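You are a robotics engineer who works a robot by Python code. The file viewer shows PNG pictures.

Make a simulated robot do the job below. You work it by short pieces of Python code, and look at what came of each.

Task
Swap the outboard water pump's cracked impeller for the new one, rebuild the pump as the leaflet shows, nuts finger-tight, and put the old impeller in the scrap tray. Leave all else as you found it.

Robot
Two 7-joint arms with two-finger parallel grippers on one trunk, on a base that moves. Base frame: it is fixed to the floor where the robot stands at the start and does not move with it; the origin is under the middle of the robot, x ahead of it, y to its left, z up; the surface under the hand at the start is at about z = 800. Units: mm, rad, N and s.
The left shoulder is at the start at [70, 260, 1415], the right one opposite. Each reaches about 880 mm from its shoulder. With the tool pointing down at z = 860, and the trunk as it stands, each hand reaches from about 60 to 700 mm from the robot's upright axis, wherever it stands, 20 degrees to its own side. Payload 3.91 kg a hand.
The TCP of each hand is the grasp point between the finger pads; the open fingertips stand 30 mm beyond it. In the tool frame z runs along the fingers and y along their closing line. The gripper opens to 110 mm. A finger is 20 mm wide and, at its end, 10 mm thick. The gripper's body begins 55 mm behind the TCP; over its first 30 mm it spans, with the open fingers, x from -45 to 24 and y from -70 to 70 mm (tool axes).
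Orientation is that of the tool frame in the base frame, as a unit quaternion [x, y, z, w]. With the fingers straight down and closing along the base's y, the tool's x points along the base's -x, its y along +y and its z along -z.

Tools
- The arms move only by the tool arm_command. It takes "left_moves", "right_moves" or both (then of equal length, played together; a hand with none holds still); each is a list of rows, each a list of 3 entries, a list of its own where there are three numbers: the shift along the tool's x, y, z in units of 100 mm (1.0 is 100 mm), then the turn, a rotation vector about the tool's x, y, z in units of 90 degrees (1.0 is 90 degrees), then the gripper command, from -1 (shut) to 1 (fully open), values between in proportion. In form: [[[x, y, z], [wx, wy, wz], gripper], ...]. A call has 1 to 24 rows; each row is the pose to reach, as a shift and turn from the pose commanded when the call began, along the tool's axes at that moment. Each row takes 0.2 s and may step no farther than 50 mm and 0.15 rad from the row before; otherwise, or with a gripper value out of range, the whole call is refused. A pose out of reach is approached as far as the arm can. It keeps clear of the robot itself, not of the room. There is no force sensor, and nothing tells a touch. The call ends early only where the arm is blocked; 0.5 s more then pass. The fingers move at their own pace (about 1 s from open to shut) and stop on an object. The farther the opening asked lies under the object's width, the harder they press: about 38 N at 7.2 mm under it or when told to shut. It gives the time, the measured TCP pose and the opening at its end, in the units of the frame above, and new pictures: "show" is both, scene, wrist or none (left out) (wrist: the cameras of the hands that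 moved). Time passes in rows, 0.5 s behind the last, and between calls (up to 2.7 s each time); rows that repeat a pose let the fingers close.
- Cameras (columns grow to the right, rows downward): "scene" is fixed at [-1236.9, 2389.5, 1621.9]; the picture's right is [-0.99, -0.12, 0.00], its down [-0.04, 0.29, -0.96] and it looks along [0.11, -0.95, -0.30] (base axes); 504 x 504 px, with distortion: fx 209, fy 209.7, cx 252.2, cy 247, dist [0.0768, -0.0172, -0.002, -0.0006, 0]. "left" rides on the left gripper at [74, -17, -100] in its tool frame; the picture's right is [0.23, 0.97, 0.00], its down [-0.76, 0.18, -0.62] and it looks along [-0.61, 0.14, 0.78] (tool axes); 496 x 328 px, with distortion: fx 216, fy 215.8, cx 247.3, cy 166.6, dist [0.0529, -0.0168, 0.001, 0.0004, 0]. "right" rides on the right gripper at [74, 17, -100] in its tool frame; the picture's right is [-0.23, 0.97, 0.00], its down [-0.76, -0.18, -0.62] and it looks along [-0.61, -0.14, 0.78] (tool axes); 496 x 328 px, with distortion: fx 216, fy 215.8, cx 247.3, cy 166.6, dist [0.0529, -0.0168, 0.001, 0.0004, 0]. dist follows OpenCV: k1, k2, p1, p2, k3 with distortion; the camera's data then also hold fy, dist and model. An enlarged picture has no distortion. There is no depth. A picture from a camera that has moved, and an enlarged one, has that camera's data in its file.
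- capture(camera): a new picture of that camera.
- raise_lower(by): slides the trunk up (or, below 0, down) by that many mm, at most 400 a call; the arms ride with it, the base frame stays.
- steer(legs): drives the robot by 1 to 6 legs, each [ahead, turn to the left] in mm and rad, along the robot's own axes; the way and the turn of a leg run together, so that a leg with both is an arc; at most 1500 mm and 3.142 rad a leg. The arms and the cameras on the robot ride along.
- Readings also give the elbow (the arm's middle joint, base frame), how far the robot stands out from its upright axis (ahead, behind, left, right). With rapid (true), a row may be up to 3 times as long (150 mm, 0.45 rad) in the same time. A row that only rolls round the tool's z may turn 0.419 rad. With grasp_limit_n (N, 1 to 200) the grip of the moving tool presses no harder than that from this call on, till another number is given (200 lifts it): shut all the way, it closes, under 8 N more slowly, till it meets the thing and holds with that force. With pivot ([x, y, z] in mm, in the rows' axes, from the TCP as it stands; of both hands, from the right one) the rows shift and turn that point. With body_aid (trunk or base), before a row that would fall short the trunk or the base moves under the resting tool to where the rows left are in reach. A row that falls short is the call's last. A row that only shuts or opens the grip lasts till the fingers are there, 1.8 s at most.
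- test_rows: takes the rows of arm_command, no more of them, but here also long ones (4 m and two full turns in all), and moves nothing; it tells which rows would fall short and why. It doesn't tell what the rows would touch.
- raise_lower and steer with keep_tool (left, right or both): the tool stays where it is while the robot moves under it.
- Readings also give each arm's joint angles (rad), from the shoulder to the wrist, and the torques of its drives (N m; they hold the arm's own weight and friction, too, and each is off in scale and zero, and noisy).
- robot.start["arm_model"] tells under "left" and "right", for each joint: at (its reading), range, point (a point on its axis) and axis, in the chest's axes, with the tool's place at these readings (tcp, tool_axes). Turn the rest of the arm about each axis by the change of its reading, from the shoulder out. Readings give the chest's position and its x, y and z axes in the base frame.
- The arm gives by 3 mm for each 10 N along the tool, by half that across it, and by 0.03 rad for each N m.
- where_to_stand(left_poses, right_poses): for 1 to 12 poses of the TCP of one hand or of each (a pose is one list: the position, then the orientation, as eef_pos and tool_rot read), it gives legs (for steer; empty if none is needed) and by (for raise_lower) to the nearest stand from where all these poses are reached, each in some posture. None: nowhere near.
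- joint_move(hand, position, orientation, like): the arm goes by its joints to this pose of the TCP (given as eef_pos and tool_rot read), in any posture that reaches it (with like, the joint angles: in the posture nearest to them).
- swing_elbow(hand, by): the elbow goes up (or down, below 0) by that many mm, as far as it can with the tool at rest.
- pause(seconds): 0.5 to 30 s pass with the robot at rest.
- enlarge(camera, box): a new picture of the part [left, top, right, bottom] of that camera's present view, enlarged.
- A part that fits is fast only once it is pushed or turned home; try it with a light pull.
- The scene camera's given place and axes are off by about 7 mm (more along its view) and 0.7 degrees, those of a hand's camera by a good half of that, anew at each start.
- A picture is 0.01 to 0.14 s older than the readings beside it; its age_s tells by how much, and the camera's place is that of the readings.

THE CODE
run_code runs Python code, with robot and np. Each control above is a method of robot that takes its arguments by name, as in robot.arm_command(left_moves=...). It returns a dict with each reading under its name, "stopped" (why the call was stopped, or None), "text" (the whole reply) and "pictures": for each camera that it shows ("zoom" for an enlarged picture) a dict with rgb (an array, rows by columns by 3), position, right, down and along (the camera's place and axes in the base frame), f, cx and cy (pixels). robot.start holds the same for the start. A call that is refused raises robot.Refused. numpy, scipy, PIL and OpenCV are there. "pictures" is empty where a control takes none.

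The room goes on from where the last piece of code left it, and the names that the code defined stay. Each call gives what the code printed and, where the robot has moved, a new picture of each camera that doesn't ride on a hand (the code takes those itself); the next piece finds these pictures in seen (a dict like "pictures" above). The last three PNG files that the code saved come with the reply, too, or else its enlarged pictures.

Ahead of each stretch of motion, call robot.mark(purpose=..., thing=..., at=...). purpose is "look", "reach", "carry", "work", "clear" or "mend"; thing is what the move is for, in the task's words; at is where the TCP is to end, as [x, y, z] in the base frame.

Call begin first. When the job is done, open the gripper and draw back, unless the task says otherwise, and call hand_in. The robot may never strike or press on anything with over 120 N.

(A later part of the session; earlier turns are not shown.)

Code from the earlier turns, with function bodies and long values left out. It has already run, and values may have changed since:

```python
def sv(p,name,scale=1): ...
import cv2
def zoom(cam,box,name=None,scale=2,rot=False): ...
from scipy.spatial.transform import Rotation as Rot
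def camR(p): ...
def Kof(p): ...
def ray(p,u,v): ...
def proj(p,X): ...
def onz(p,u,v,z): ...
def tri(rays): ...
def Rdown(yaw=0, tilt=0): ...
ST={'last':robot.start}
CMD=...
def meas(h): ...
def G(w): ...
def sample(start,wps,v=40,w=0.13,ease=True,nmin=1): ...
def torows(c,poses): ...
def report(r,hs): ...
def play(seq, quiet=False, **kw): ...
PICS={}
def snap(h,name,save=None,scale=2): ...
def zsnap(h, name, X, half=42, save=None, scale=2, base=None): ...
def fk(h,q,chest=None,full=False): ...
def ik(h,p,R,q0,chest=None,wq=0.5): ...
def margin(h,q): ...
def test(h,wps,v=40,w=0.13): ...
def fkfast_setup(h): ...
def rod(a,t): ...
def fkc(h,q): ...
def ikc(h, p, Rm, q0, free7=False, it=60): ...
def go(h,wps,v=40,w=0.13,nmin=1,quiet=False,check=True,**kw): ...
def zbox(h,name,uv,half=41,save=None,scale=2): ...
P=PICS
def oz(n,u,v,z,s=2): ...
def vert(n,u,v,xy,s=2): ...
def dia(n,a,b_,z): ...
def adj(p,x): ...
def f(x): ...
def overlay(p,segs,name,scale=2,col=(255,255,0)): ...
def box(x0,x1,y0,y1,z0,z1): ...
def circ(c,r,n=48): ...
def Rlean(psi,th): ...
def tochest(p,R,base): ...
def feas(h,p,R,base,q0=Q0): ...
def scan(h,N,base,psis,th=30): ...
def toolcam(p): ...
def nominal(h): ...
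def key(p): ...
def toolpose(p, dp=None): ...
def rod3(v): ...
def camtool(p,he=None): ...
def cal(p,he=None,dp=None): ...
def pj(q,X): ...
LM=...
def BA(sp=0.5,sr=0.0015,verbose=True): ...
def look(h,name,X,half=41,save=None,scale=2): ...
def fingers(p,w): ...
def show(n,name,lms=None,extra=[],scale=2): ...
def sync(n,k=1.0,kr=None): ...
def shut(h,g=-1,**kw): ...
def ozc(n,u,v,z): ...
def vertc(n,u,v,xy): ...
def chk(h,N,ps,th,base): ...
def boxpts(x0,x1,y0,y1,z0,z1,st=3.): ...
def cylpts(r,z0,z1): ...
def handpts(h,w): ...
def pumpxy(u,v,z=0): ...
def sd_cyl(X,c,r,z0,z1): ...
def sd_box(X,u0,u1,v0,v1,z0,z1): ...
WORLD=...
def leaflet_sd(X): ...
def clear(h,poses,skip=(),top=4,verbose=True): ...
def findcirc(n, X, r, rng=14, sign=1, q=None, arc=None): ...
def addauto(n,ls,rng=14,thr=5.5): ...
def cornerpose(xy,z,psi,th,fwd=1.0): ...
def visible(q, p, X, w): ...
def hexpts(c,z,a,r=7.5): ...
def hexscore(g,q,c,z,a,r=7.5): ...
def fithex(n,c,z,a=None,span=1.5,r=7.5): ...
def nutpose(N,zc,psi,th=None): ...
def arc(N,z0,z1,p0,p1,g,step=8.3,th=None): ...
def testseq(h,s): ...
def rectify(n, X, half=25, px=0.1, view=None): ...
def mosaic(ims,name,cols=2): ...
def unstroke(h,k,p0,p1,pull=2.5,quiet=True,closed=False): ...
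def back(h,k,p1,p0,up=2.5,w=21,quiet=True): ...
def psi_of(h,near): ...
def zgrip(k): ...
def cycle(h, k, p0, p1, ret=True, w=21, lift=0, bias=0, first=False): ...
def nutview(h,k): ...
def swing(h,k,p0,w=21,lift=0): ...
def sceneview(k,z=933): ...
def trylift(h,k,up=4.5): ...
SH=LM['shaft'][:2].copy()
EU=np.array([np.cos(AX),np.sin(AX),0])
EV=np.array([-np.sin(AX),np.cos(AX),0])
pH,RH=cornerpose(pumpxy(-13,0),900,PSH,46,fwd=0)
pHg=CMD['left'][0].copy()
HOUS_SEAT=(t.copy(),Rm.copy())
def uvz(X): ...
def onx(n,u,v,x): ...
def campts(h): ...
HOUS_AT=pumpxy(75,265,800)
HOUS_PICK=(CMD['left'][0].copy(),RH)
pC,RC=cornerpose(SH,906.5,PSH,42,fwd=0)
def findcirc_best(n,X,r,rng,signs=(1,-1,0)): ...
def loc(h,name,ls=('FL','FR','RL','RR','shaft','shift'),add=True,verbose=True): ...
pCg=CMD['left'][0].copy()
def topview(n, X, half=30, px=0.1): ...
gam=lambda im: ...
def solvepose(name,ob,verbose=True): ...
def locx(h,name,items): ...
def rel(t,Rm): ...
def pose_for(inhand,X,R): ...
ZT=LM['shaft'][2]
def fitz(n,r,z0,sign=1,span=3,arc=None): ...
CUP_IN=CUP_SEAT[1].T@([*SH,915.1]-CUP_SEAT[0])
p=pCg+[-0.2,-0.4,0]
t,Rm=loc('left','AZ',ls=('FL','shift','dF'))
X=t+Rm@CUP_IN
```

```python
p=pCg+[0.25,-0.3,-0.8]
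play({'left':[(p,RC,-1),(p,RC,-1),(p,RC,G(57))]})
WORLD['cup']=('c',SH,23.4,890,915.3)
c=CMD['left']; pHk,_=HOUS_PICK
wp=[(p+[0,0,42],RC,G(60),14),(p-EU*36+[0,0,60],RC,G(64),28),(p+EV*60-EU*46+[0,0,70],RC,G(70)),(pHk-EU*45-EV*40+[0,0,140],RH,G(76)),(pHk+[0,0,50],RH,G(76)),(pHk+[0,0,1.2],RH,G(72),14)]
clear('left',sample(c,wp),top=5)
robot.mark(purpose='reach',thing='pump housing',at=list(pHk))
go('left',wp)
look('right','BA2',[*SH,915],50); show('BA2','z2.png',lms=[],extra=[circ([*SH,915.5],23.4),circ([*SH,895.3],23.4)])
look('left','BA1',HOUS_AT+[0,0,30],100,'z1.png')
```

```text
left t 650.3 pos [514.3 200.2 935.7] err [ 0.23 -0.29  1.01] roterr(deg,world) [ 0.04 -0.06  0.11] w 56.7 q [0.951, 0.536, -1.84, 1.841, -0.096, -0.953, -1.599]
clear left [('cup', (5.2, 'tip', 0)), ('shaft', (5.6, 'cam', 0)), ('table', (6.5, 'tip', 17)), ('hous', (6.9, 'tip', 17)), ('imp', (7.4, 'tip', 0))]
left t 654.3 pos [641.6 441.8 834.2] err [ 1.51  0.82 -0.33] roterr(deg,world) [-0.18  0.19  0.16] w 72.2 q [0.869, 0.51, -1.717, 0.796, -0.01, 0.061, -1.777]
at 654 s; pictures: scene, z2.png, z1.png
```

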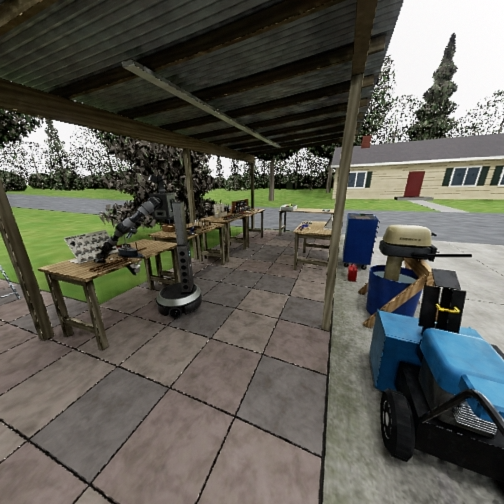

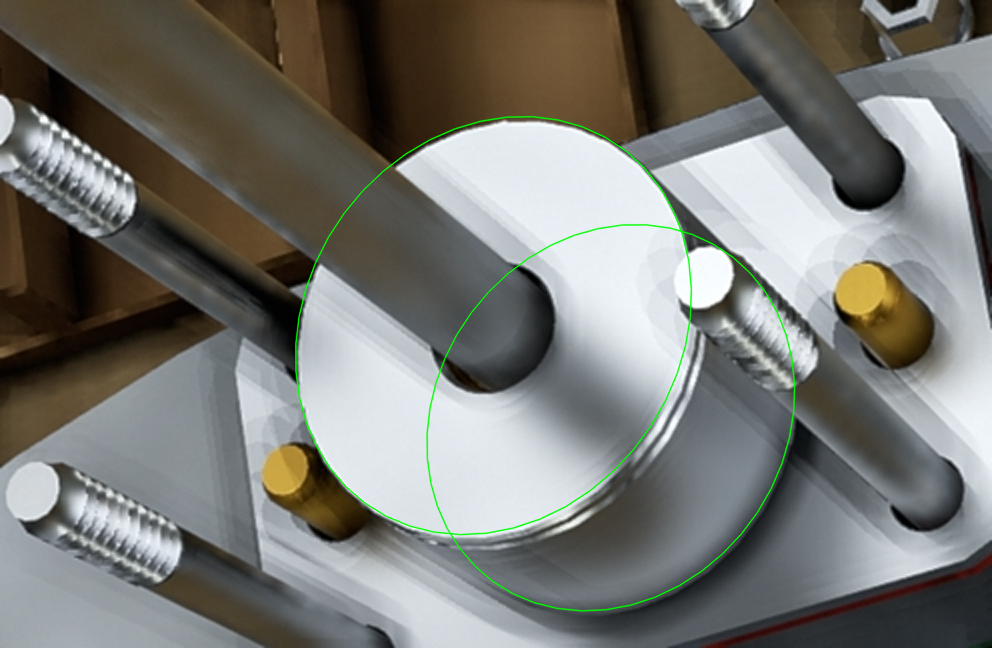

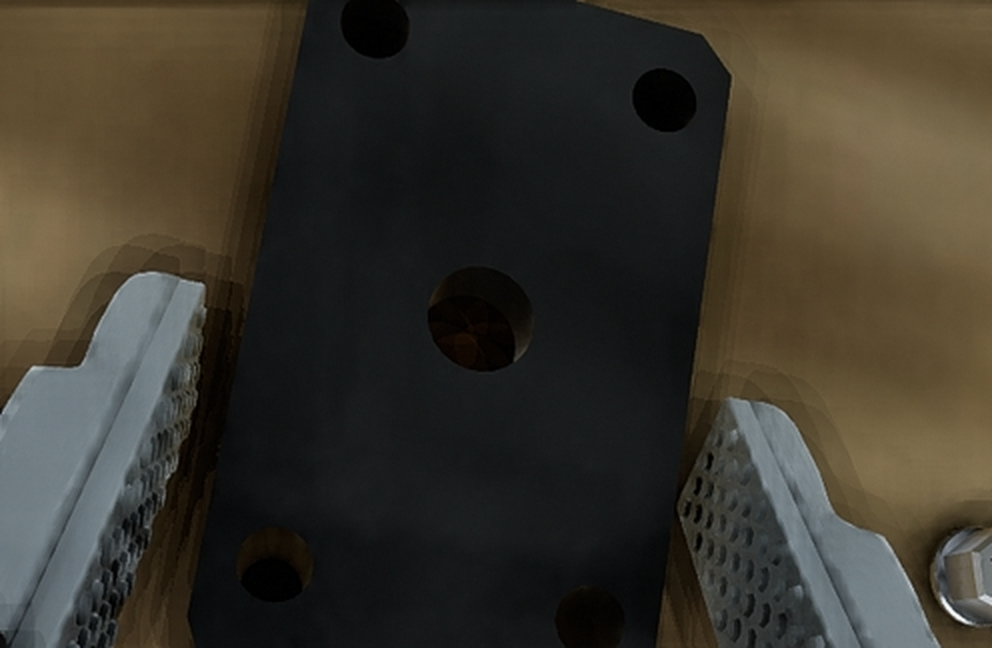

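```python
shut('left')
HOLES={'c':(0,0,7.1),'FL':(36.2,20,4.6),'FR':(36.2,-20,4.6),'RL':(-36.2,20,4.6),'RR':(-36.2,-20,4.6)}
HIN0={k:HOUS_SEAT[1].T@(pumpxy(u,v,925.2)-HOUS_SEAT[0]) for k,(u,v,r_) in HOLES.items()}
def housing_in_hand(n):
    t,Rm=toolpose(PICS[n]); out={}
    for k,(u,v,r_) in HOLES.items():
        X=t+Rm@HIN0[k]; uvp=proj(cal(n),X)[0]*2
        if not(25<uvp[0]<967 and 20<uvp[1]<625): continue
        uv,s=findcirc(n,X,r_,9,-1); Y=ozc(n,*uv,X[2]); out[k]=Rm.T@(Y-t); print(n,k,uv,round(s,1),'shift u,v',(Y-X)@EU,(Y-X)@EV)
    return out
look('left','BB1',HOUS_AT+[0,0,30],105)
a_=housing_in_hand('Z1'); b_=housing_in_hand('BB1')
c=CMD['left']; ST['held_left']=58
for k in('hous','hgrom'): del WORLD[k]
wp=[(c[0]+[0,0,50],RH,-1,25),(pHg+EV*170+EU*35+[0,0,130],RH,-1),(pHg+EV*65+[0,0,188],RH,-1),(pHg+EV*4+[0,0,184],RH,-1,25),(pHg+[0,0,152],RH,-1,10)]
clear('left',sample(c,wp),top=4); ST['held_left']=0
print(min(np.linalg.norm(p_[:2]-pHg[:2]) for p_,_,_ in sample(c,wp) if p_[2]<pHg[2]+175 and np.linalg.norm(p_[:2]-pHg[:2])>10))
```

```text
left t 655.4 pos [638.6 440.1 833.7] err [-1.49 -0.88 -0.83] roterr(deg,world) [-0.07  0.22  0.22] w 57.8 q [0.869, 0.508, -1.717, 0.796, -0.01, 0.061, -1.777]
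Z1 c [492.22 319.01] 1.3 shift u,v -0.5312272298056515 0.18065189193521342
Z1 FL [391.41  19.77] 4.4 shift u,v 0.41709864210362957 -0.24866010178158673
Z1 FR [680.53  94.26] 6.0 shift u,v 0.41338437318187476 -0.43418639185114516
Z1 RL [290.34 563.07] 1.0 shift u,v -0.07610192720516366 -0.2574247753288985
Z1 RR [606.5  615.25] 3.3 shift u,v 0.5987501940358887 -0.3363264395176682
BB1 c [507.14 334.23] 2.2 shift u,v -0.5226679741629897 -0.5824620568489703
BB1 FL [402.36  52.95] 4.4 shift u,v -0.6203584193613226 -0.04948035306564627
BB1 FR [677.76 123.92] 4.7 shift u,v -0.6685265131546139 0.06027898198065884
BB1 RL [313.33 567.9 ] 0.8 shift u,v -0.09225427542707362 -0.9065718534920627
BB1 RR [604.83 616.26] 1.1 shift u,v 0.5252617603417274 0.5192955949831545
clear left [('table', (18.9, 'tip', 0)), ('shaft', (22.6, 'tip', 15)), ('rails', (40.4, 'body', 0)), ('ring', (41.1, 'finger', 0))]
91.25293992668831
at 655 s; pictures: scene, 837_zoom.png
```

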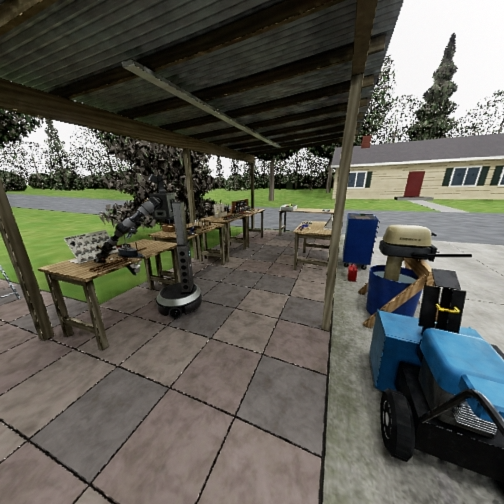

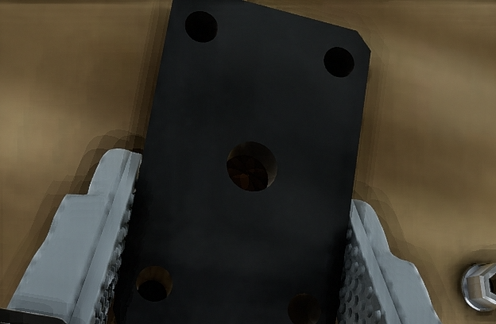

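```python
pH2=pHg+EU*0.6
wp[-2]=(pH2+EV*4+[0,0,184],RH,-1,25); wp[-1]=(pH2+[0,0,152],RH,-1,10)
robot.mark(purpose='carry',thing='pump housing',at=list(pH2))
go('left',wp)
look('left','BC1',[*SH,1077],105); b_=housing_in_hand('BC1')
look('left','BC2',[*SH,1072],41); t,Rm=toolpose(P['BC2'])
HC=HIN0['c']+np.mean([b_[k]-HIN0[k] for k in('FL','FR')],0); X=t+Rm@HC
uv2,s2=findcirc_best('BC2',LM['shaft'],4.6,40); Xs=ozc('BC2',*uv2,ZT); print(uv2,s2,'hole-shaft',X-Xs)
Pg=dict(P['BC2']); Pg['rgb']=gam(Pg['rgb']); PICS['tmpg']=Pg; show('tmpg','z1.png',lms=[],extra=[circ(X,7.1),circ(Xs,4.6)])
```

```text
left t 659.3 pos [ 501.   206.3 1080.1] err [ 1.28  2.09 -0.43] roterr(deg,world) [0.01 0.32 0.36] w 57.8 q [1.274, 0.555, -1.763, 2.224, -0.827, -1.094, -0.834]
BC1 c [484.29 313.91] 2.6 shift u,v -0.43609912243611815 0.0407613651602376
BC1 FL [384.03  35.56] 5.9 shift u,v -0.7634040826472824 -0.07657409816706223
BC1 FR [658.49 106.04] 6.0 shift u,v -0.7811114446686288 0.13213587378070454
BC1 RL [294.31 540.3 ] 1.2 shift u,v 0.9703311696062956 -0.6113614487970689
BC1 RR [589.66 601.4 ] 4.1 shift u,v 0.05705365863802692 -0.01924467145792747
[459.89 300.35] 2.962464938167939 hole-shaft [-2.97  2.17 12.27]
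at 659 s; pictures: scene, z1.png
```

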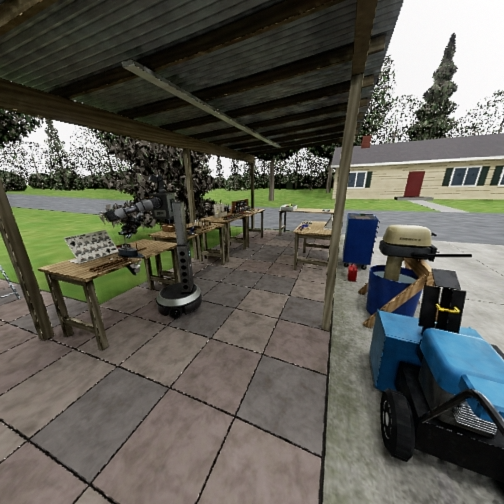

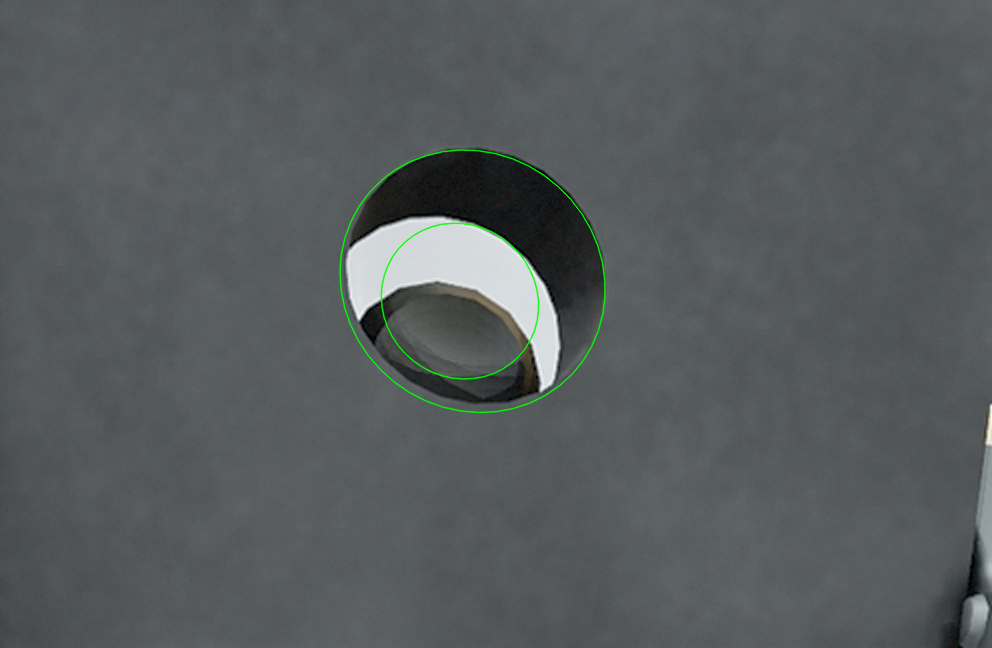

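```python
Xs=ozc('BC2',451,370,ZT); Xh=ozc('BC2',472,276,X[2]); Xl=ozc('BC2',446,334,X[2]-9.3); print('top-shaft',Xh-Xs,'lower edge-shaft',Xl-Xs, 'shaft by reading',Xs-LM['shaft'])
d=-(Xh-Xs); d[2]=0
p=CMD['left'][0]+d
play({'left':[(p+[0,0,z],RH,-1) for z in(-0.5,-1.5)]})
look('left','BD2',[*SH,1072],41); t,Rm=toolpose(P['BD2'])
Pg=dict(P['BD2']); Pg['rgb']=gam(Pg['rgb']); PICS['tmpg']=Pg; X=t+Rm@HC; show('tmpg','z1.png',lms=[],extra=[circ(X,7.1),circ([X[0],X[1],ZT],4.6)])
```

```text
top-shaft [ 1.32  1.28 12.27] lower edge-shaft [1.18 0.78 2.97] shaft by reading [0.17 0.81 0.  ]
left t 660.2 pos [ 499.3  204.1 1079.4] err [0.9  1.17 0.37] roterr(deg,world) [0.01 0.32 0.36] w 57.8 q [1.269, 0.552, -1.765, 2.224, -0.826, -1.101, -0.834]
at 660 s; pictures: scene, z1.png
```

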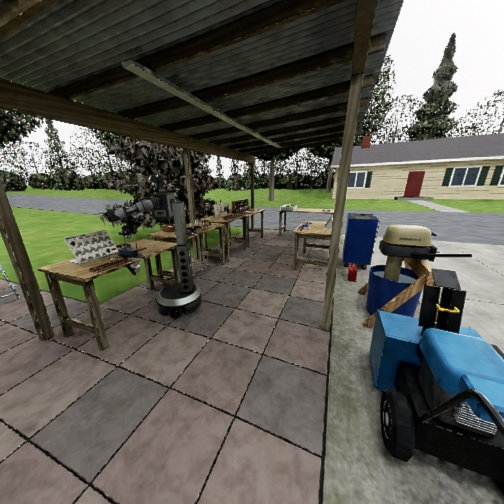

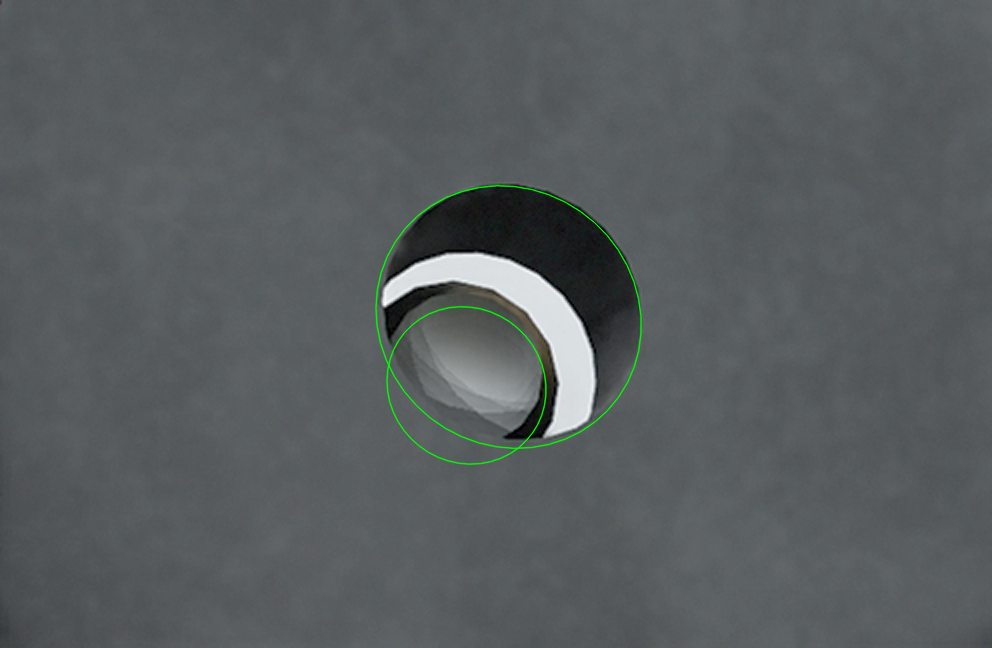

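```python
p=CMD['left'][0]+EU*0.4; p[2]=pH2[2]; pmid=0.5*(p+pH2)
robot.mark(purpose='work',thing='pump housing',at=list(pH2))
go('left',[(p+[0,0,140],RH,-1,4),(pmid+[0,0,70],RH,-1,15),(pmid+[0,0,47],RH,-1,7)]); print(ST['last']['left_joint torques'])
t,Rm=loc('left','BE',ls=('shift',))
look('left','BE1',[*SH,972],105); b_=housing_in_hand('BE1')
for k in HOLES:
    u,v,_=HOLES[k]; print(k,uvz(t+Rm@(HIN0[k]+HC-HIN0['c']))-[u,v,0])
look('right','BE2',[*SH,945],62); show('BE2','z1.png',lms=['FR','RR'],extra=[np.array([pumpxy(u,v,z) for u,v in((48.5,24),(48.5,-24),(44,-29),(-44.5,-29))]) for z in(942,972.2)])
look('scene','BEs',[*SH,935],12,'z2.png')
```

```text
left t 663.0 pos [499.9 202.1 976.3] err [ 0.64 -1.42  0.77] roterr(deg,world) [0.12 0.04 0.3 ] w 57.8 q [0.998, 0.592, -1.911, 1.997, 0.073, -1.04, -1.695]
[16.28, 0.73, 7.38, 5.4, 1.61, -0.03, -0.02]
loc BE ['shift'] res [ 0.65 -0.79] corr [ 0.8  -0.71  0.85] vs cmd [-1.76  0.38  0.54] [ 0.21 -0.09  0.21]
BE1 c [485.34 331.03] 1.7 shift u,v -0.7472482963543455 2.3979275974214316
BE1 FL [402.16  53.95] 5.8 shift u,v -0.7730327282535446 -0.05088696965010184
BE1 FR [662.76  99.72] 1.6 shift u,v 2.382836158464142 2.742777553166105
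BE1 RL [308.13 566.1 ] 1.3 shift u,v 0.01650552383550942 -0.2257799986403967
BE1 RR [608.23 620.66] 2.7 shift u,v 0.030926395986588442 -0.023089557933023357
c [ -1.31  -0.41 972.13]
FL [ -1.36  -0.32 972.13]
FR [ -1.27  -0.32 972.09]
RL [ -1.36  -0.49 972.17]
RR [ -1.27  -0.49 972.13]
BE2 FR 838 420
BE2 RR 295 594
at 663 s; pictures: scene, z1.png, z2.png
```

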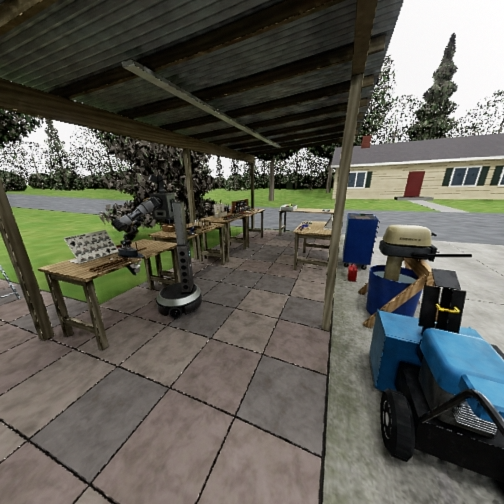

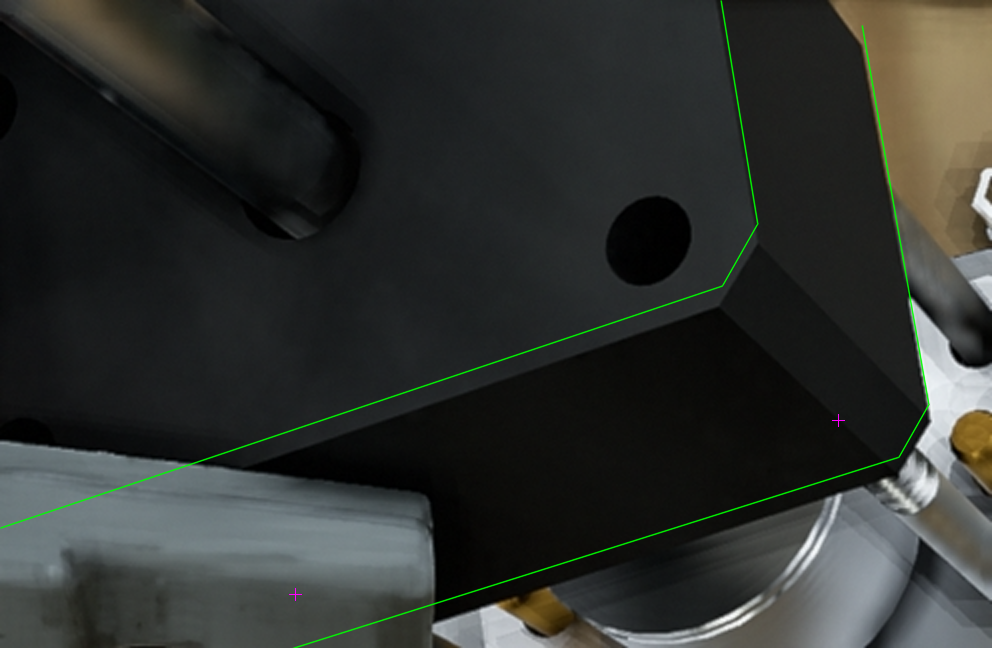

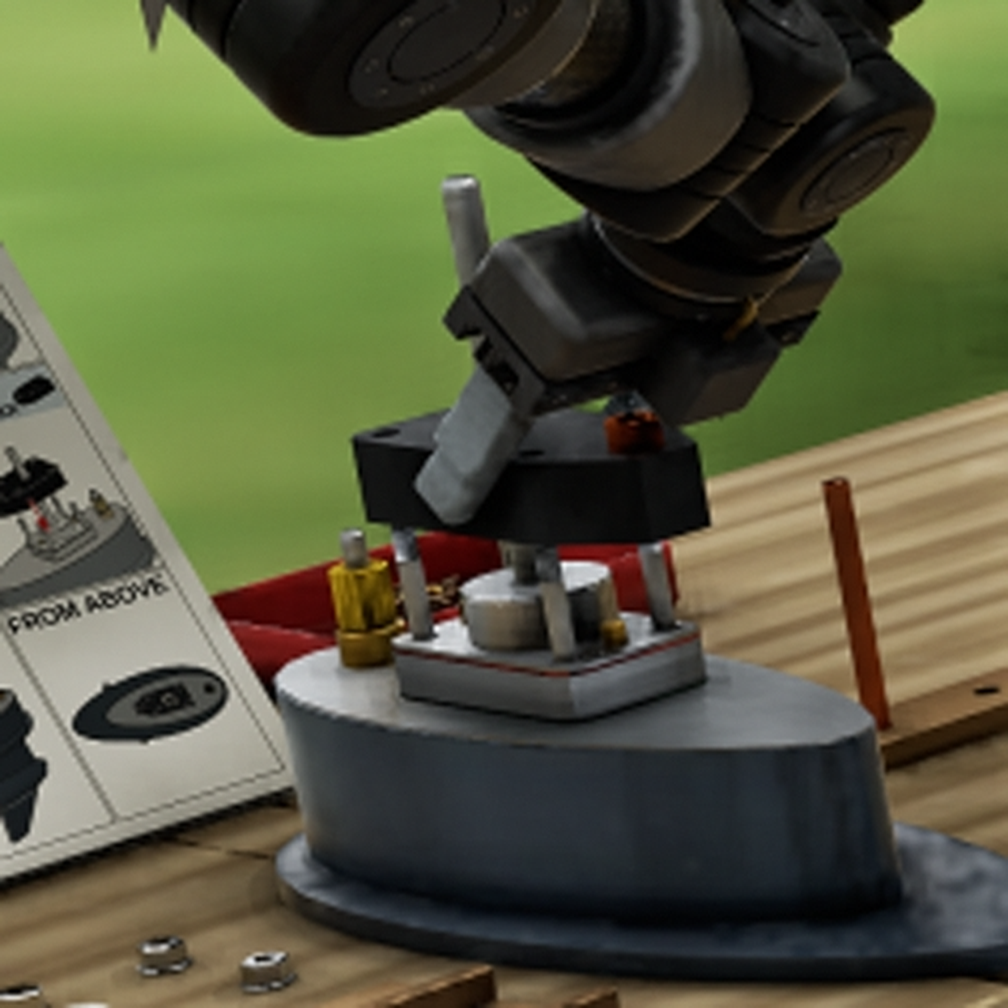

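```python
import inspect
snap('left','C0l','a.png'); snap('right','C0r','b.png')
look('scene','C0s',[*SH[:2],930],20,'c.png')
print(ST['last']['text'])
```

```text
t: 663.0
left_eef_pos: [499.9, 202.1, 976.3]
left_tool_rot: [0.913, -0.118, 0.387, 0.049]
left_grip_width: 57.8
left_joint angles: [0.998, 0.592, -1.911, 1.997, 0.073, -1.04, -1.695]
left_joint torques: [16.28, 0.73, 7.38, 5.4, 1.61, -0.03, -0.02]
left_elbow: [294.5, 516.6, 1224.7]
right_eef_pos: [593.5, 39.0, 983.9]
right_tool_rot: [0.748, 0.541, 0.312, -0.224]
right_grip_width: 23.7
right_joint angles: [1.292, 0.555, -2.082, 1.733, -0.113, -0.304, -1.749]
right_joint torques: [23.15, 3.17, 9.68, 2.41, 0.84, 0.11, -0.03]
right_elbow: [529.0, -335.3, 1305.2]
left joints allow a turn about the tool's z of: [1.745, -5.585]
trunk travel left (down, up): [-924.0, 16.0]
robot x, y, heading: [53.9, 5.1, 0.216]
stands out: [570.0, 284.0, 520.0, 516.0]
chest position: [55.9, 5.2, 1413.5]
chest axes: [[0.9761, 0.2171, -0.0004], [-0.2171, 0.9761, 0.0], [0.0004, 0.0001, 1.0]]
at 663 s; pictures: a.png, b.png, c.png
```

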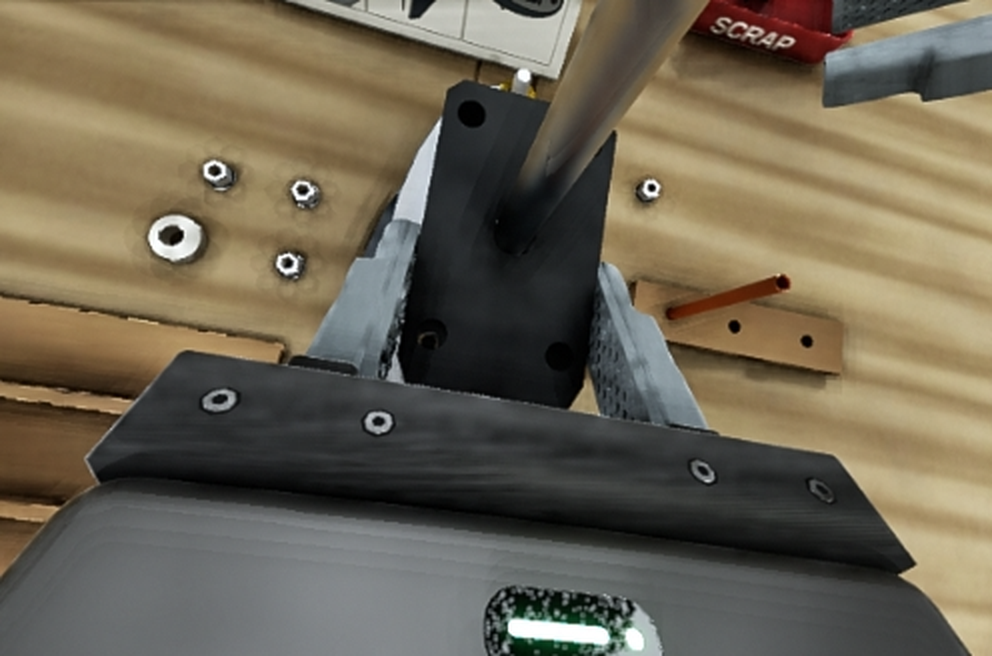

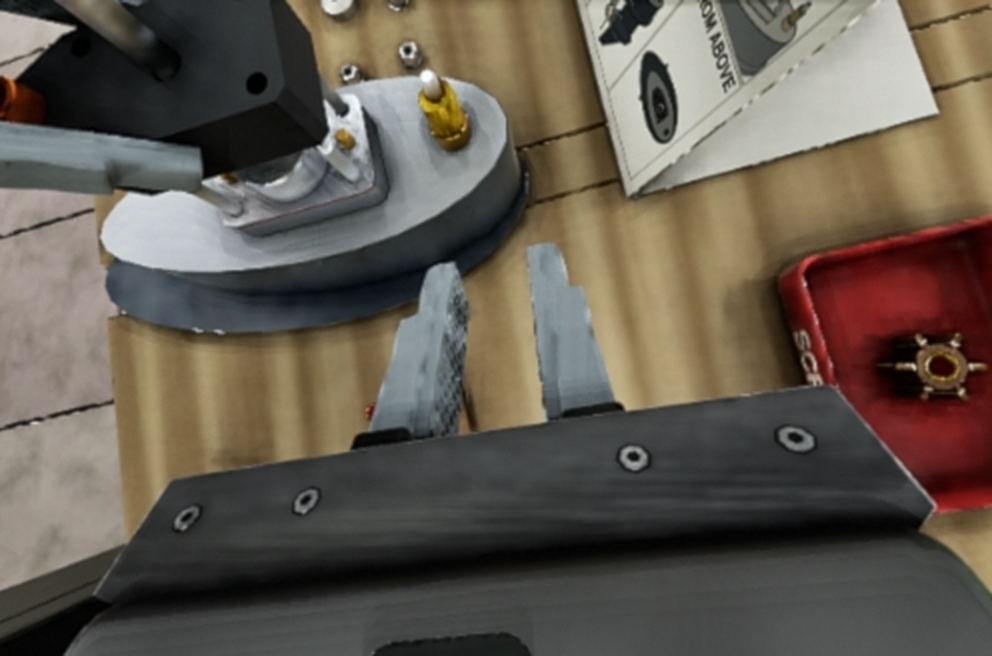

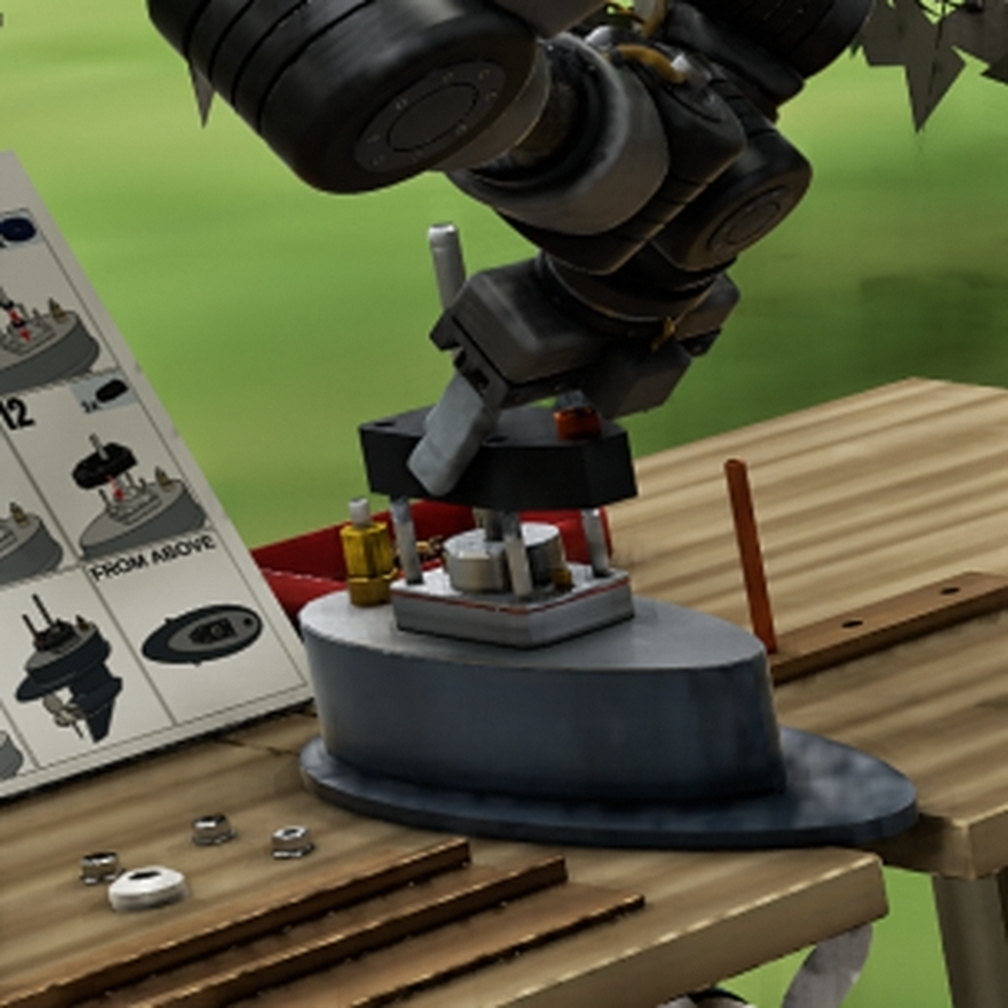

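```python
pS=pmid+1.0*EU+0.5*EV
print(pS,pH2)
robot.mark(purpose='carry',thing='pump housing',at=[float(x) for x in pS])
r=go('left',[(pS+[0,0,45.5],RH,-1,1.5),(pS+[0,0,37],RH,-1,2.5)])
print(r['left_joint torques'])
b0=snap('left','C1l'); t,Rm=toolpose(b0); print('tool',t,'err',t-CMD['left'][0],np.degrees((Rot.from_matrix(Rm)*RH.inv()).as_rotvec()))
look('scene','C1s',[*SH[:2],930],20,'c.png')
```

```text
[500.35 203.75 928.53] [499.72 204.21 928.53]
left t 664.4 pos [500.  203.5 967.2] err [-0.35 -0.25  1.67] roterr(deg,world) [0.12 0.04 0.3 ] w 57.8 q [0.997, 0.578, -1.941, 1.965, 0.115, -1.019, -1.71]
[16.39, -0.18, 7.56, 4.6, 1.65, -0.05, 0.01]
tool [499.51 204.15 966.67] err [-0.84  0.4   1.14] [ 0.05 -0.18  0.21]
at 664 s; pictures: scene, c.png
```

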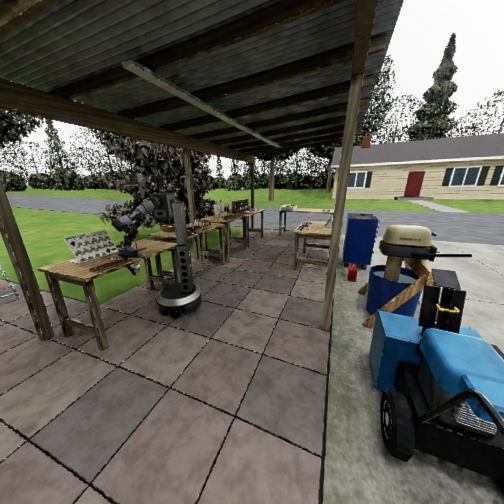

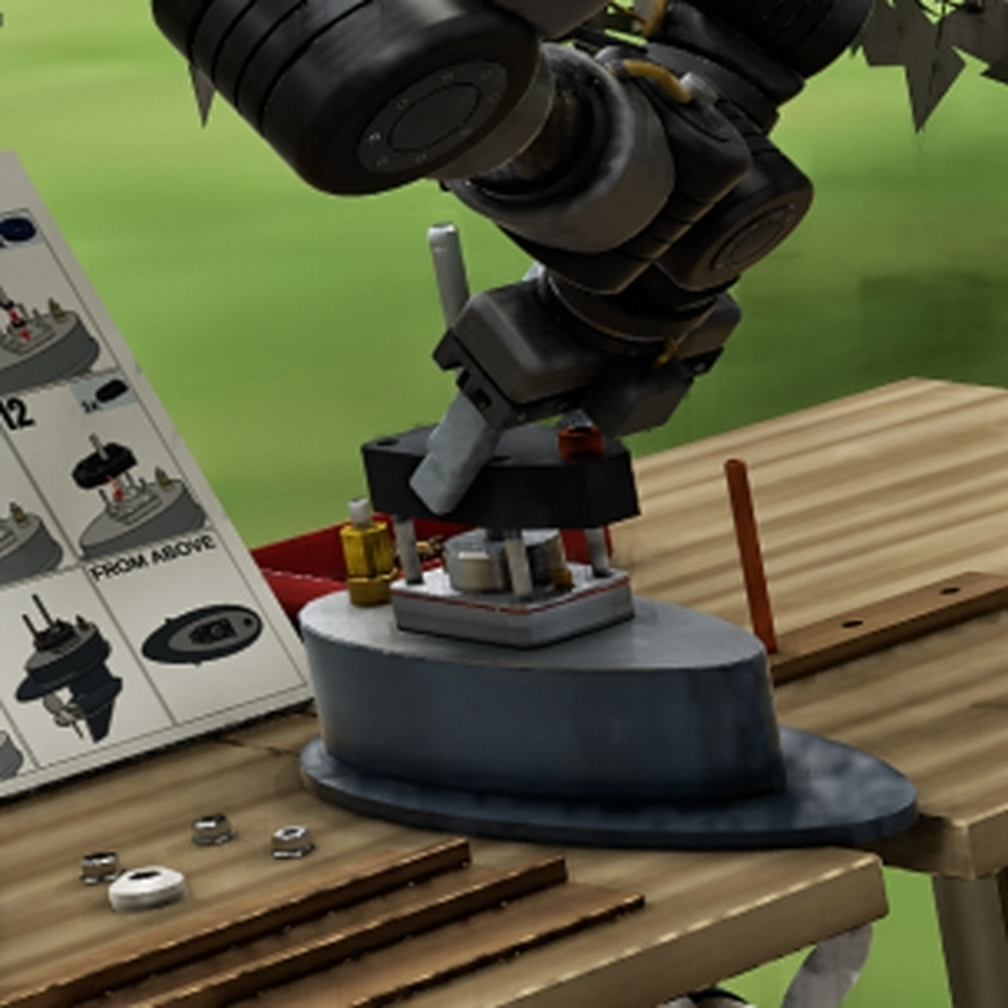

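```python
r=go('left',[(pS+[0,0,23],RH,-1,7),(pS+[0,0,13],RH,-1,3)])
print(r['left_joint torques'])
b0=snap('left','C2l'); t,Rm=toolpose(b0); print('tool',t,'err',t-CMD['left'][0],np.degrees((Rot.from_matrix(Rm)*RH.inv()).as_rotvec()))
look('scene','C2s',[*SH[:2],930],20,'c.png')
```

```text
left t 666.1 pos [500.7 203.1 940.8] err [ 0.35 -0.65 -0.73] roterr(deg,world) [0.17 0.04 0.19] w 57.8 q [0.962, 0.559, -1.97, 1.897, 0.197, -0.976, -1.763]
[16.22, -0.67, 7.64, 4.42, 1.88, 0.24, -0.03]
tool [499.3 202.7 941.2] err [-1.05 -1.05 -0.33] [ 0.13 -0.17  0.25]
at 666 s; pictures: scene, c.png
```

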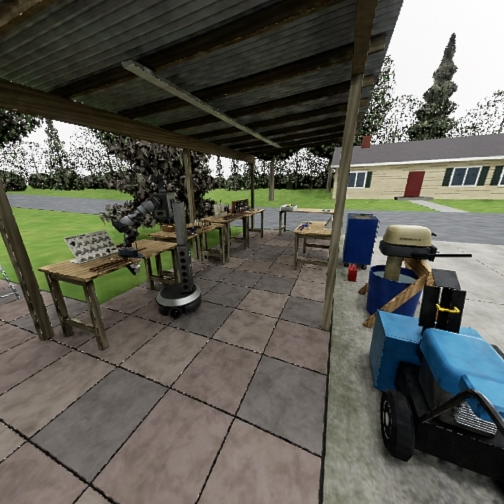

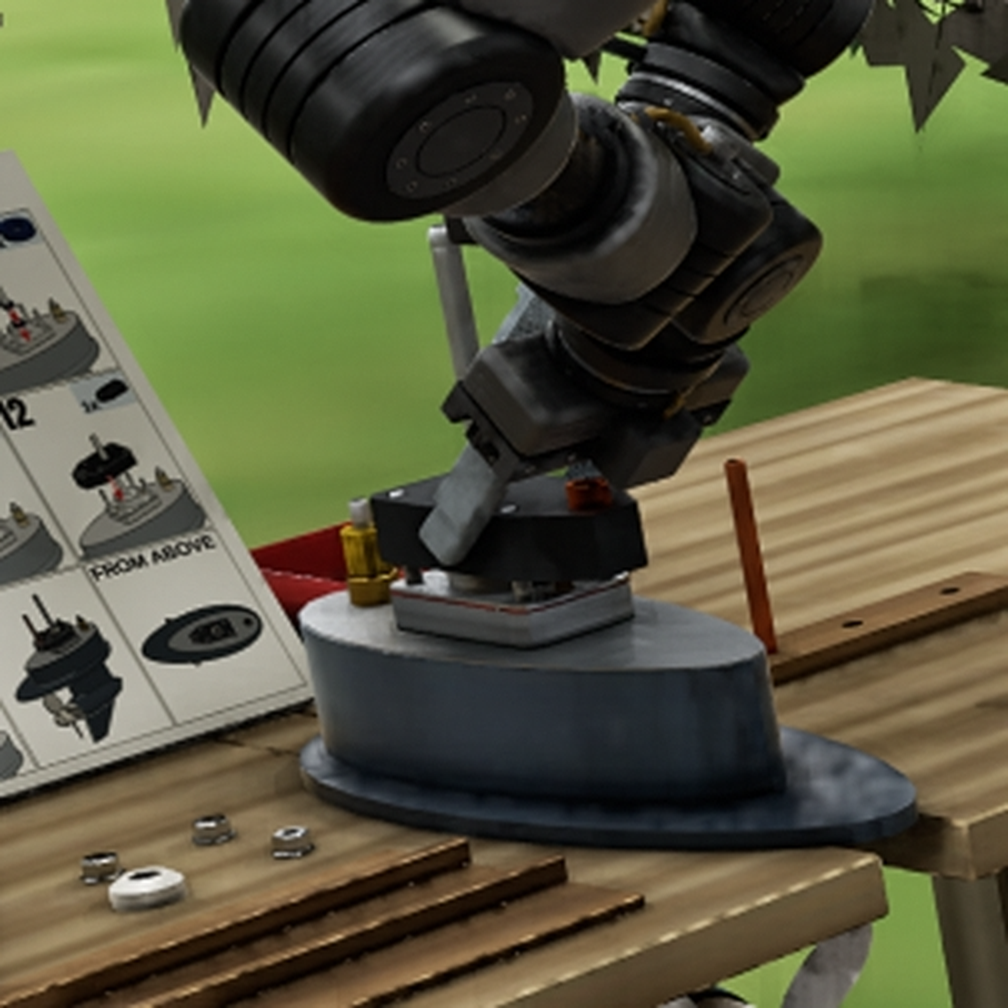

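```python
r=go('left',[(pS+0.3*EV+[0,0,-2.0],RH,-1,2.5)])
print(r['left_joint torques'])
b0=snap('left','C3l','a.png'); t,Rm=toolpose(b0); print('tool',t,'err',t-CMD['left'][0],np.degrees((Rot.from_matrix(Rm)*RH.inv()).as_rotvec()))
look('scene','C3s',[*SH[:2],930],20)
X=[*SH[:2],915]
ims=[rectify(n,X,half=75,px=0.25) for n in ['Y1s','C3s']]
mosaic([gam(i) if False else i for i in ims],'c.png')
```

```text
left t 667.9 pos [500.1 204.3 930.2] err [-0.33  0.26  3.67] roterr(deg,world) [-0.1  -0.03  0.21] w 57.8 q [0.942, 0.548, -1.981, 1.857, 0.23, -0.946, -1.778]
[12.94, 0.48, 4.13, 3.71, 0.57, -0.15, -0.03]
tool [499.43 204.68 929.8 ] err [-0.99  0.65  3.27] [ 0.06 -0.1   0.32]
at 668 s; pictures: scene, a.png, c.png
```

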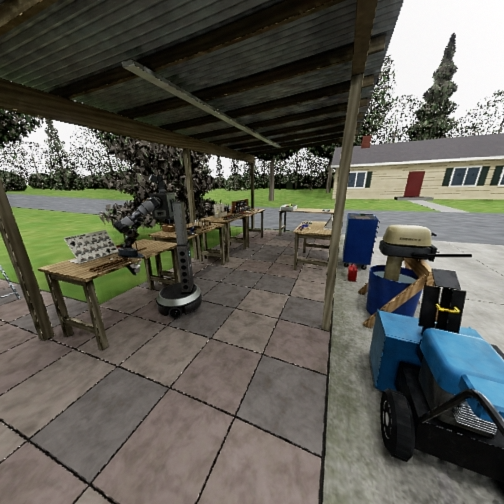

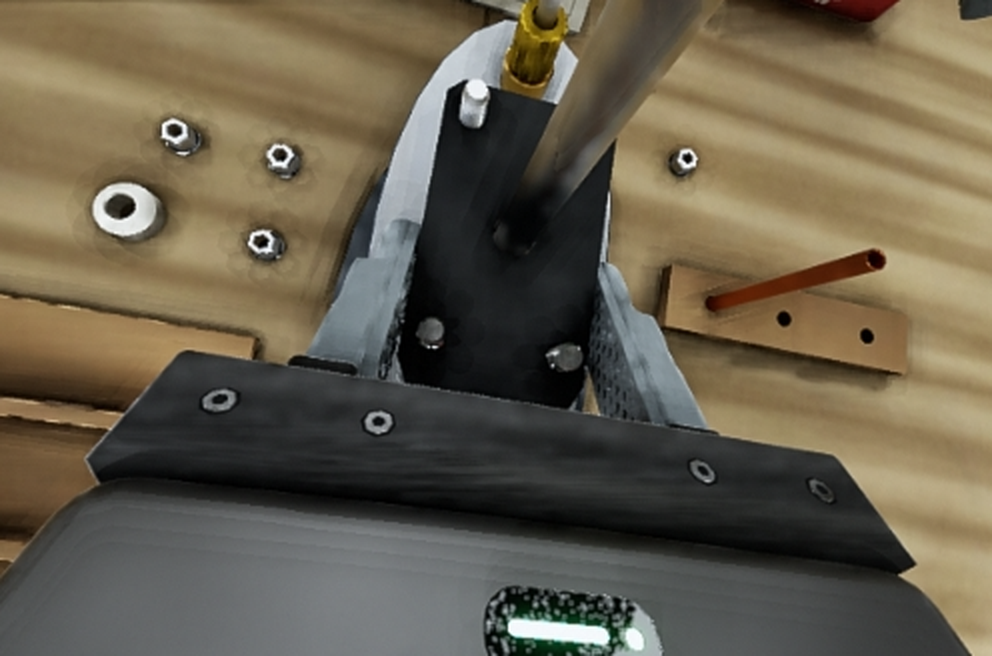

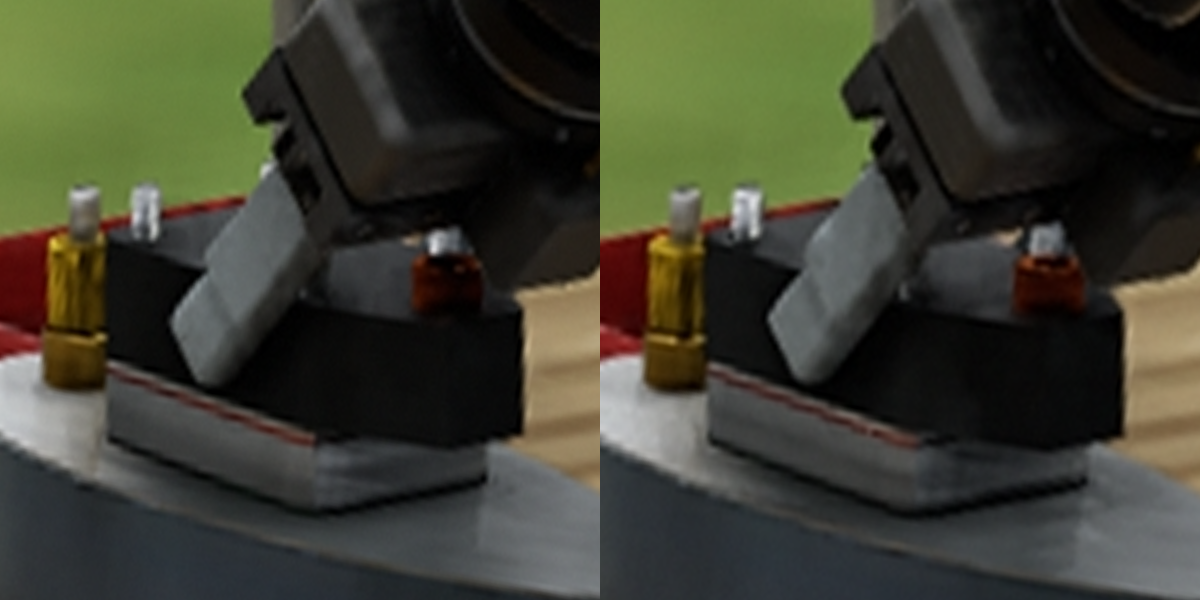

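```python
X=[*SH[:2],915]
A,B=[rectify(n,X,half=75,px=0.125).astype(np.float32) for n in ['Y1s','C3s']]
def edge(im,x0,x1,y0,y1,slope=0):
    g=im.mean(2); out=[]
    for x in range(x0,x1):
        col=g[int(y0):int(y1),x]; d=np.abs(np.diff(cv2.GaussianBlur(col[:,None],(1,0),sigmaX=0.1,sigmaY=2)[:,0]))**2
        out.append((d*np.arange(len(d))).sum()/d.sum()+y0)
    return np.mean(out)
def shift(x0,x1,y0,y1):
    a=A[y0:y1,x0:x1]; b=B[y0-20:y1+20,x0-20:x1+20]
    m=cv2.matchTemplate(b,a,cv2.TM_CCOEFF_NORMED); i,j=np.unravel_index(m.argmax(),m.shape); return (j-20)*0.125,-(i-20)*0.125,round(float(m.max()),3)
print('front top corner',shift(180,260,440,540))
print('rear top corner',shift(990,1080,570,680))
print('rear bottom corner',shift(960,1080,830,910))
print('grommet',shift(800,980,500,660))
print('plate corner (fixed)',shift(560,700,960,1060))
print('shift rod (fixed)',shift(60,200,350,800))
print('stud FL (fixed)',shift(240,340,340,430))
print('gap front',shift(200,330,690,800))
mosaic([cv2.resize(P['Y1']['rgb'],None,fx=2,fy=2,interpolation=cv2.INTER_CUBIC)[50:450,350:700],cv2.resize(P['C3l']['rgb'],None,fx=2,fy=2,interpolation=cv2.INTER_CUBIC)[50:450,350:700]],'a.png')
print(toolpose(P['Y1'])[0],toolpose(P['C3l'])[0])
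```

```text
front top corner (np.float64(-0.25), np.float64(-0.5), 0.867)
rear top corner (np.float64(0.0), np.float64(0.875), 0.979)
rear bottom corner (np.float64(0.125), np.float64(-0.375), 0.996)
grommet (np.float64(0.375), np.float64(-0.375), 0.845)
plate corner (fixed) (np.float64(-1.0), np.float64(-0.25), 0.925)
shift rod (fixed) (np.float64(0.25), np.float64(-0.375), 0.954)
stud FL (fixed) (np.float64(0.25), np.float64(-0.625), 0.948)
gap front (np.float64(0.375), np.float64(-0.5), 0.973)
[498.14 204.25 929.12] [499.43 204.68 929.8 ]
at 668 s; pictures: a.png
```

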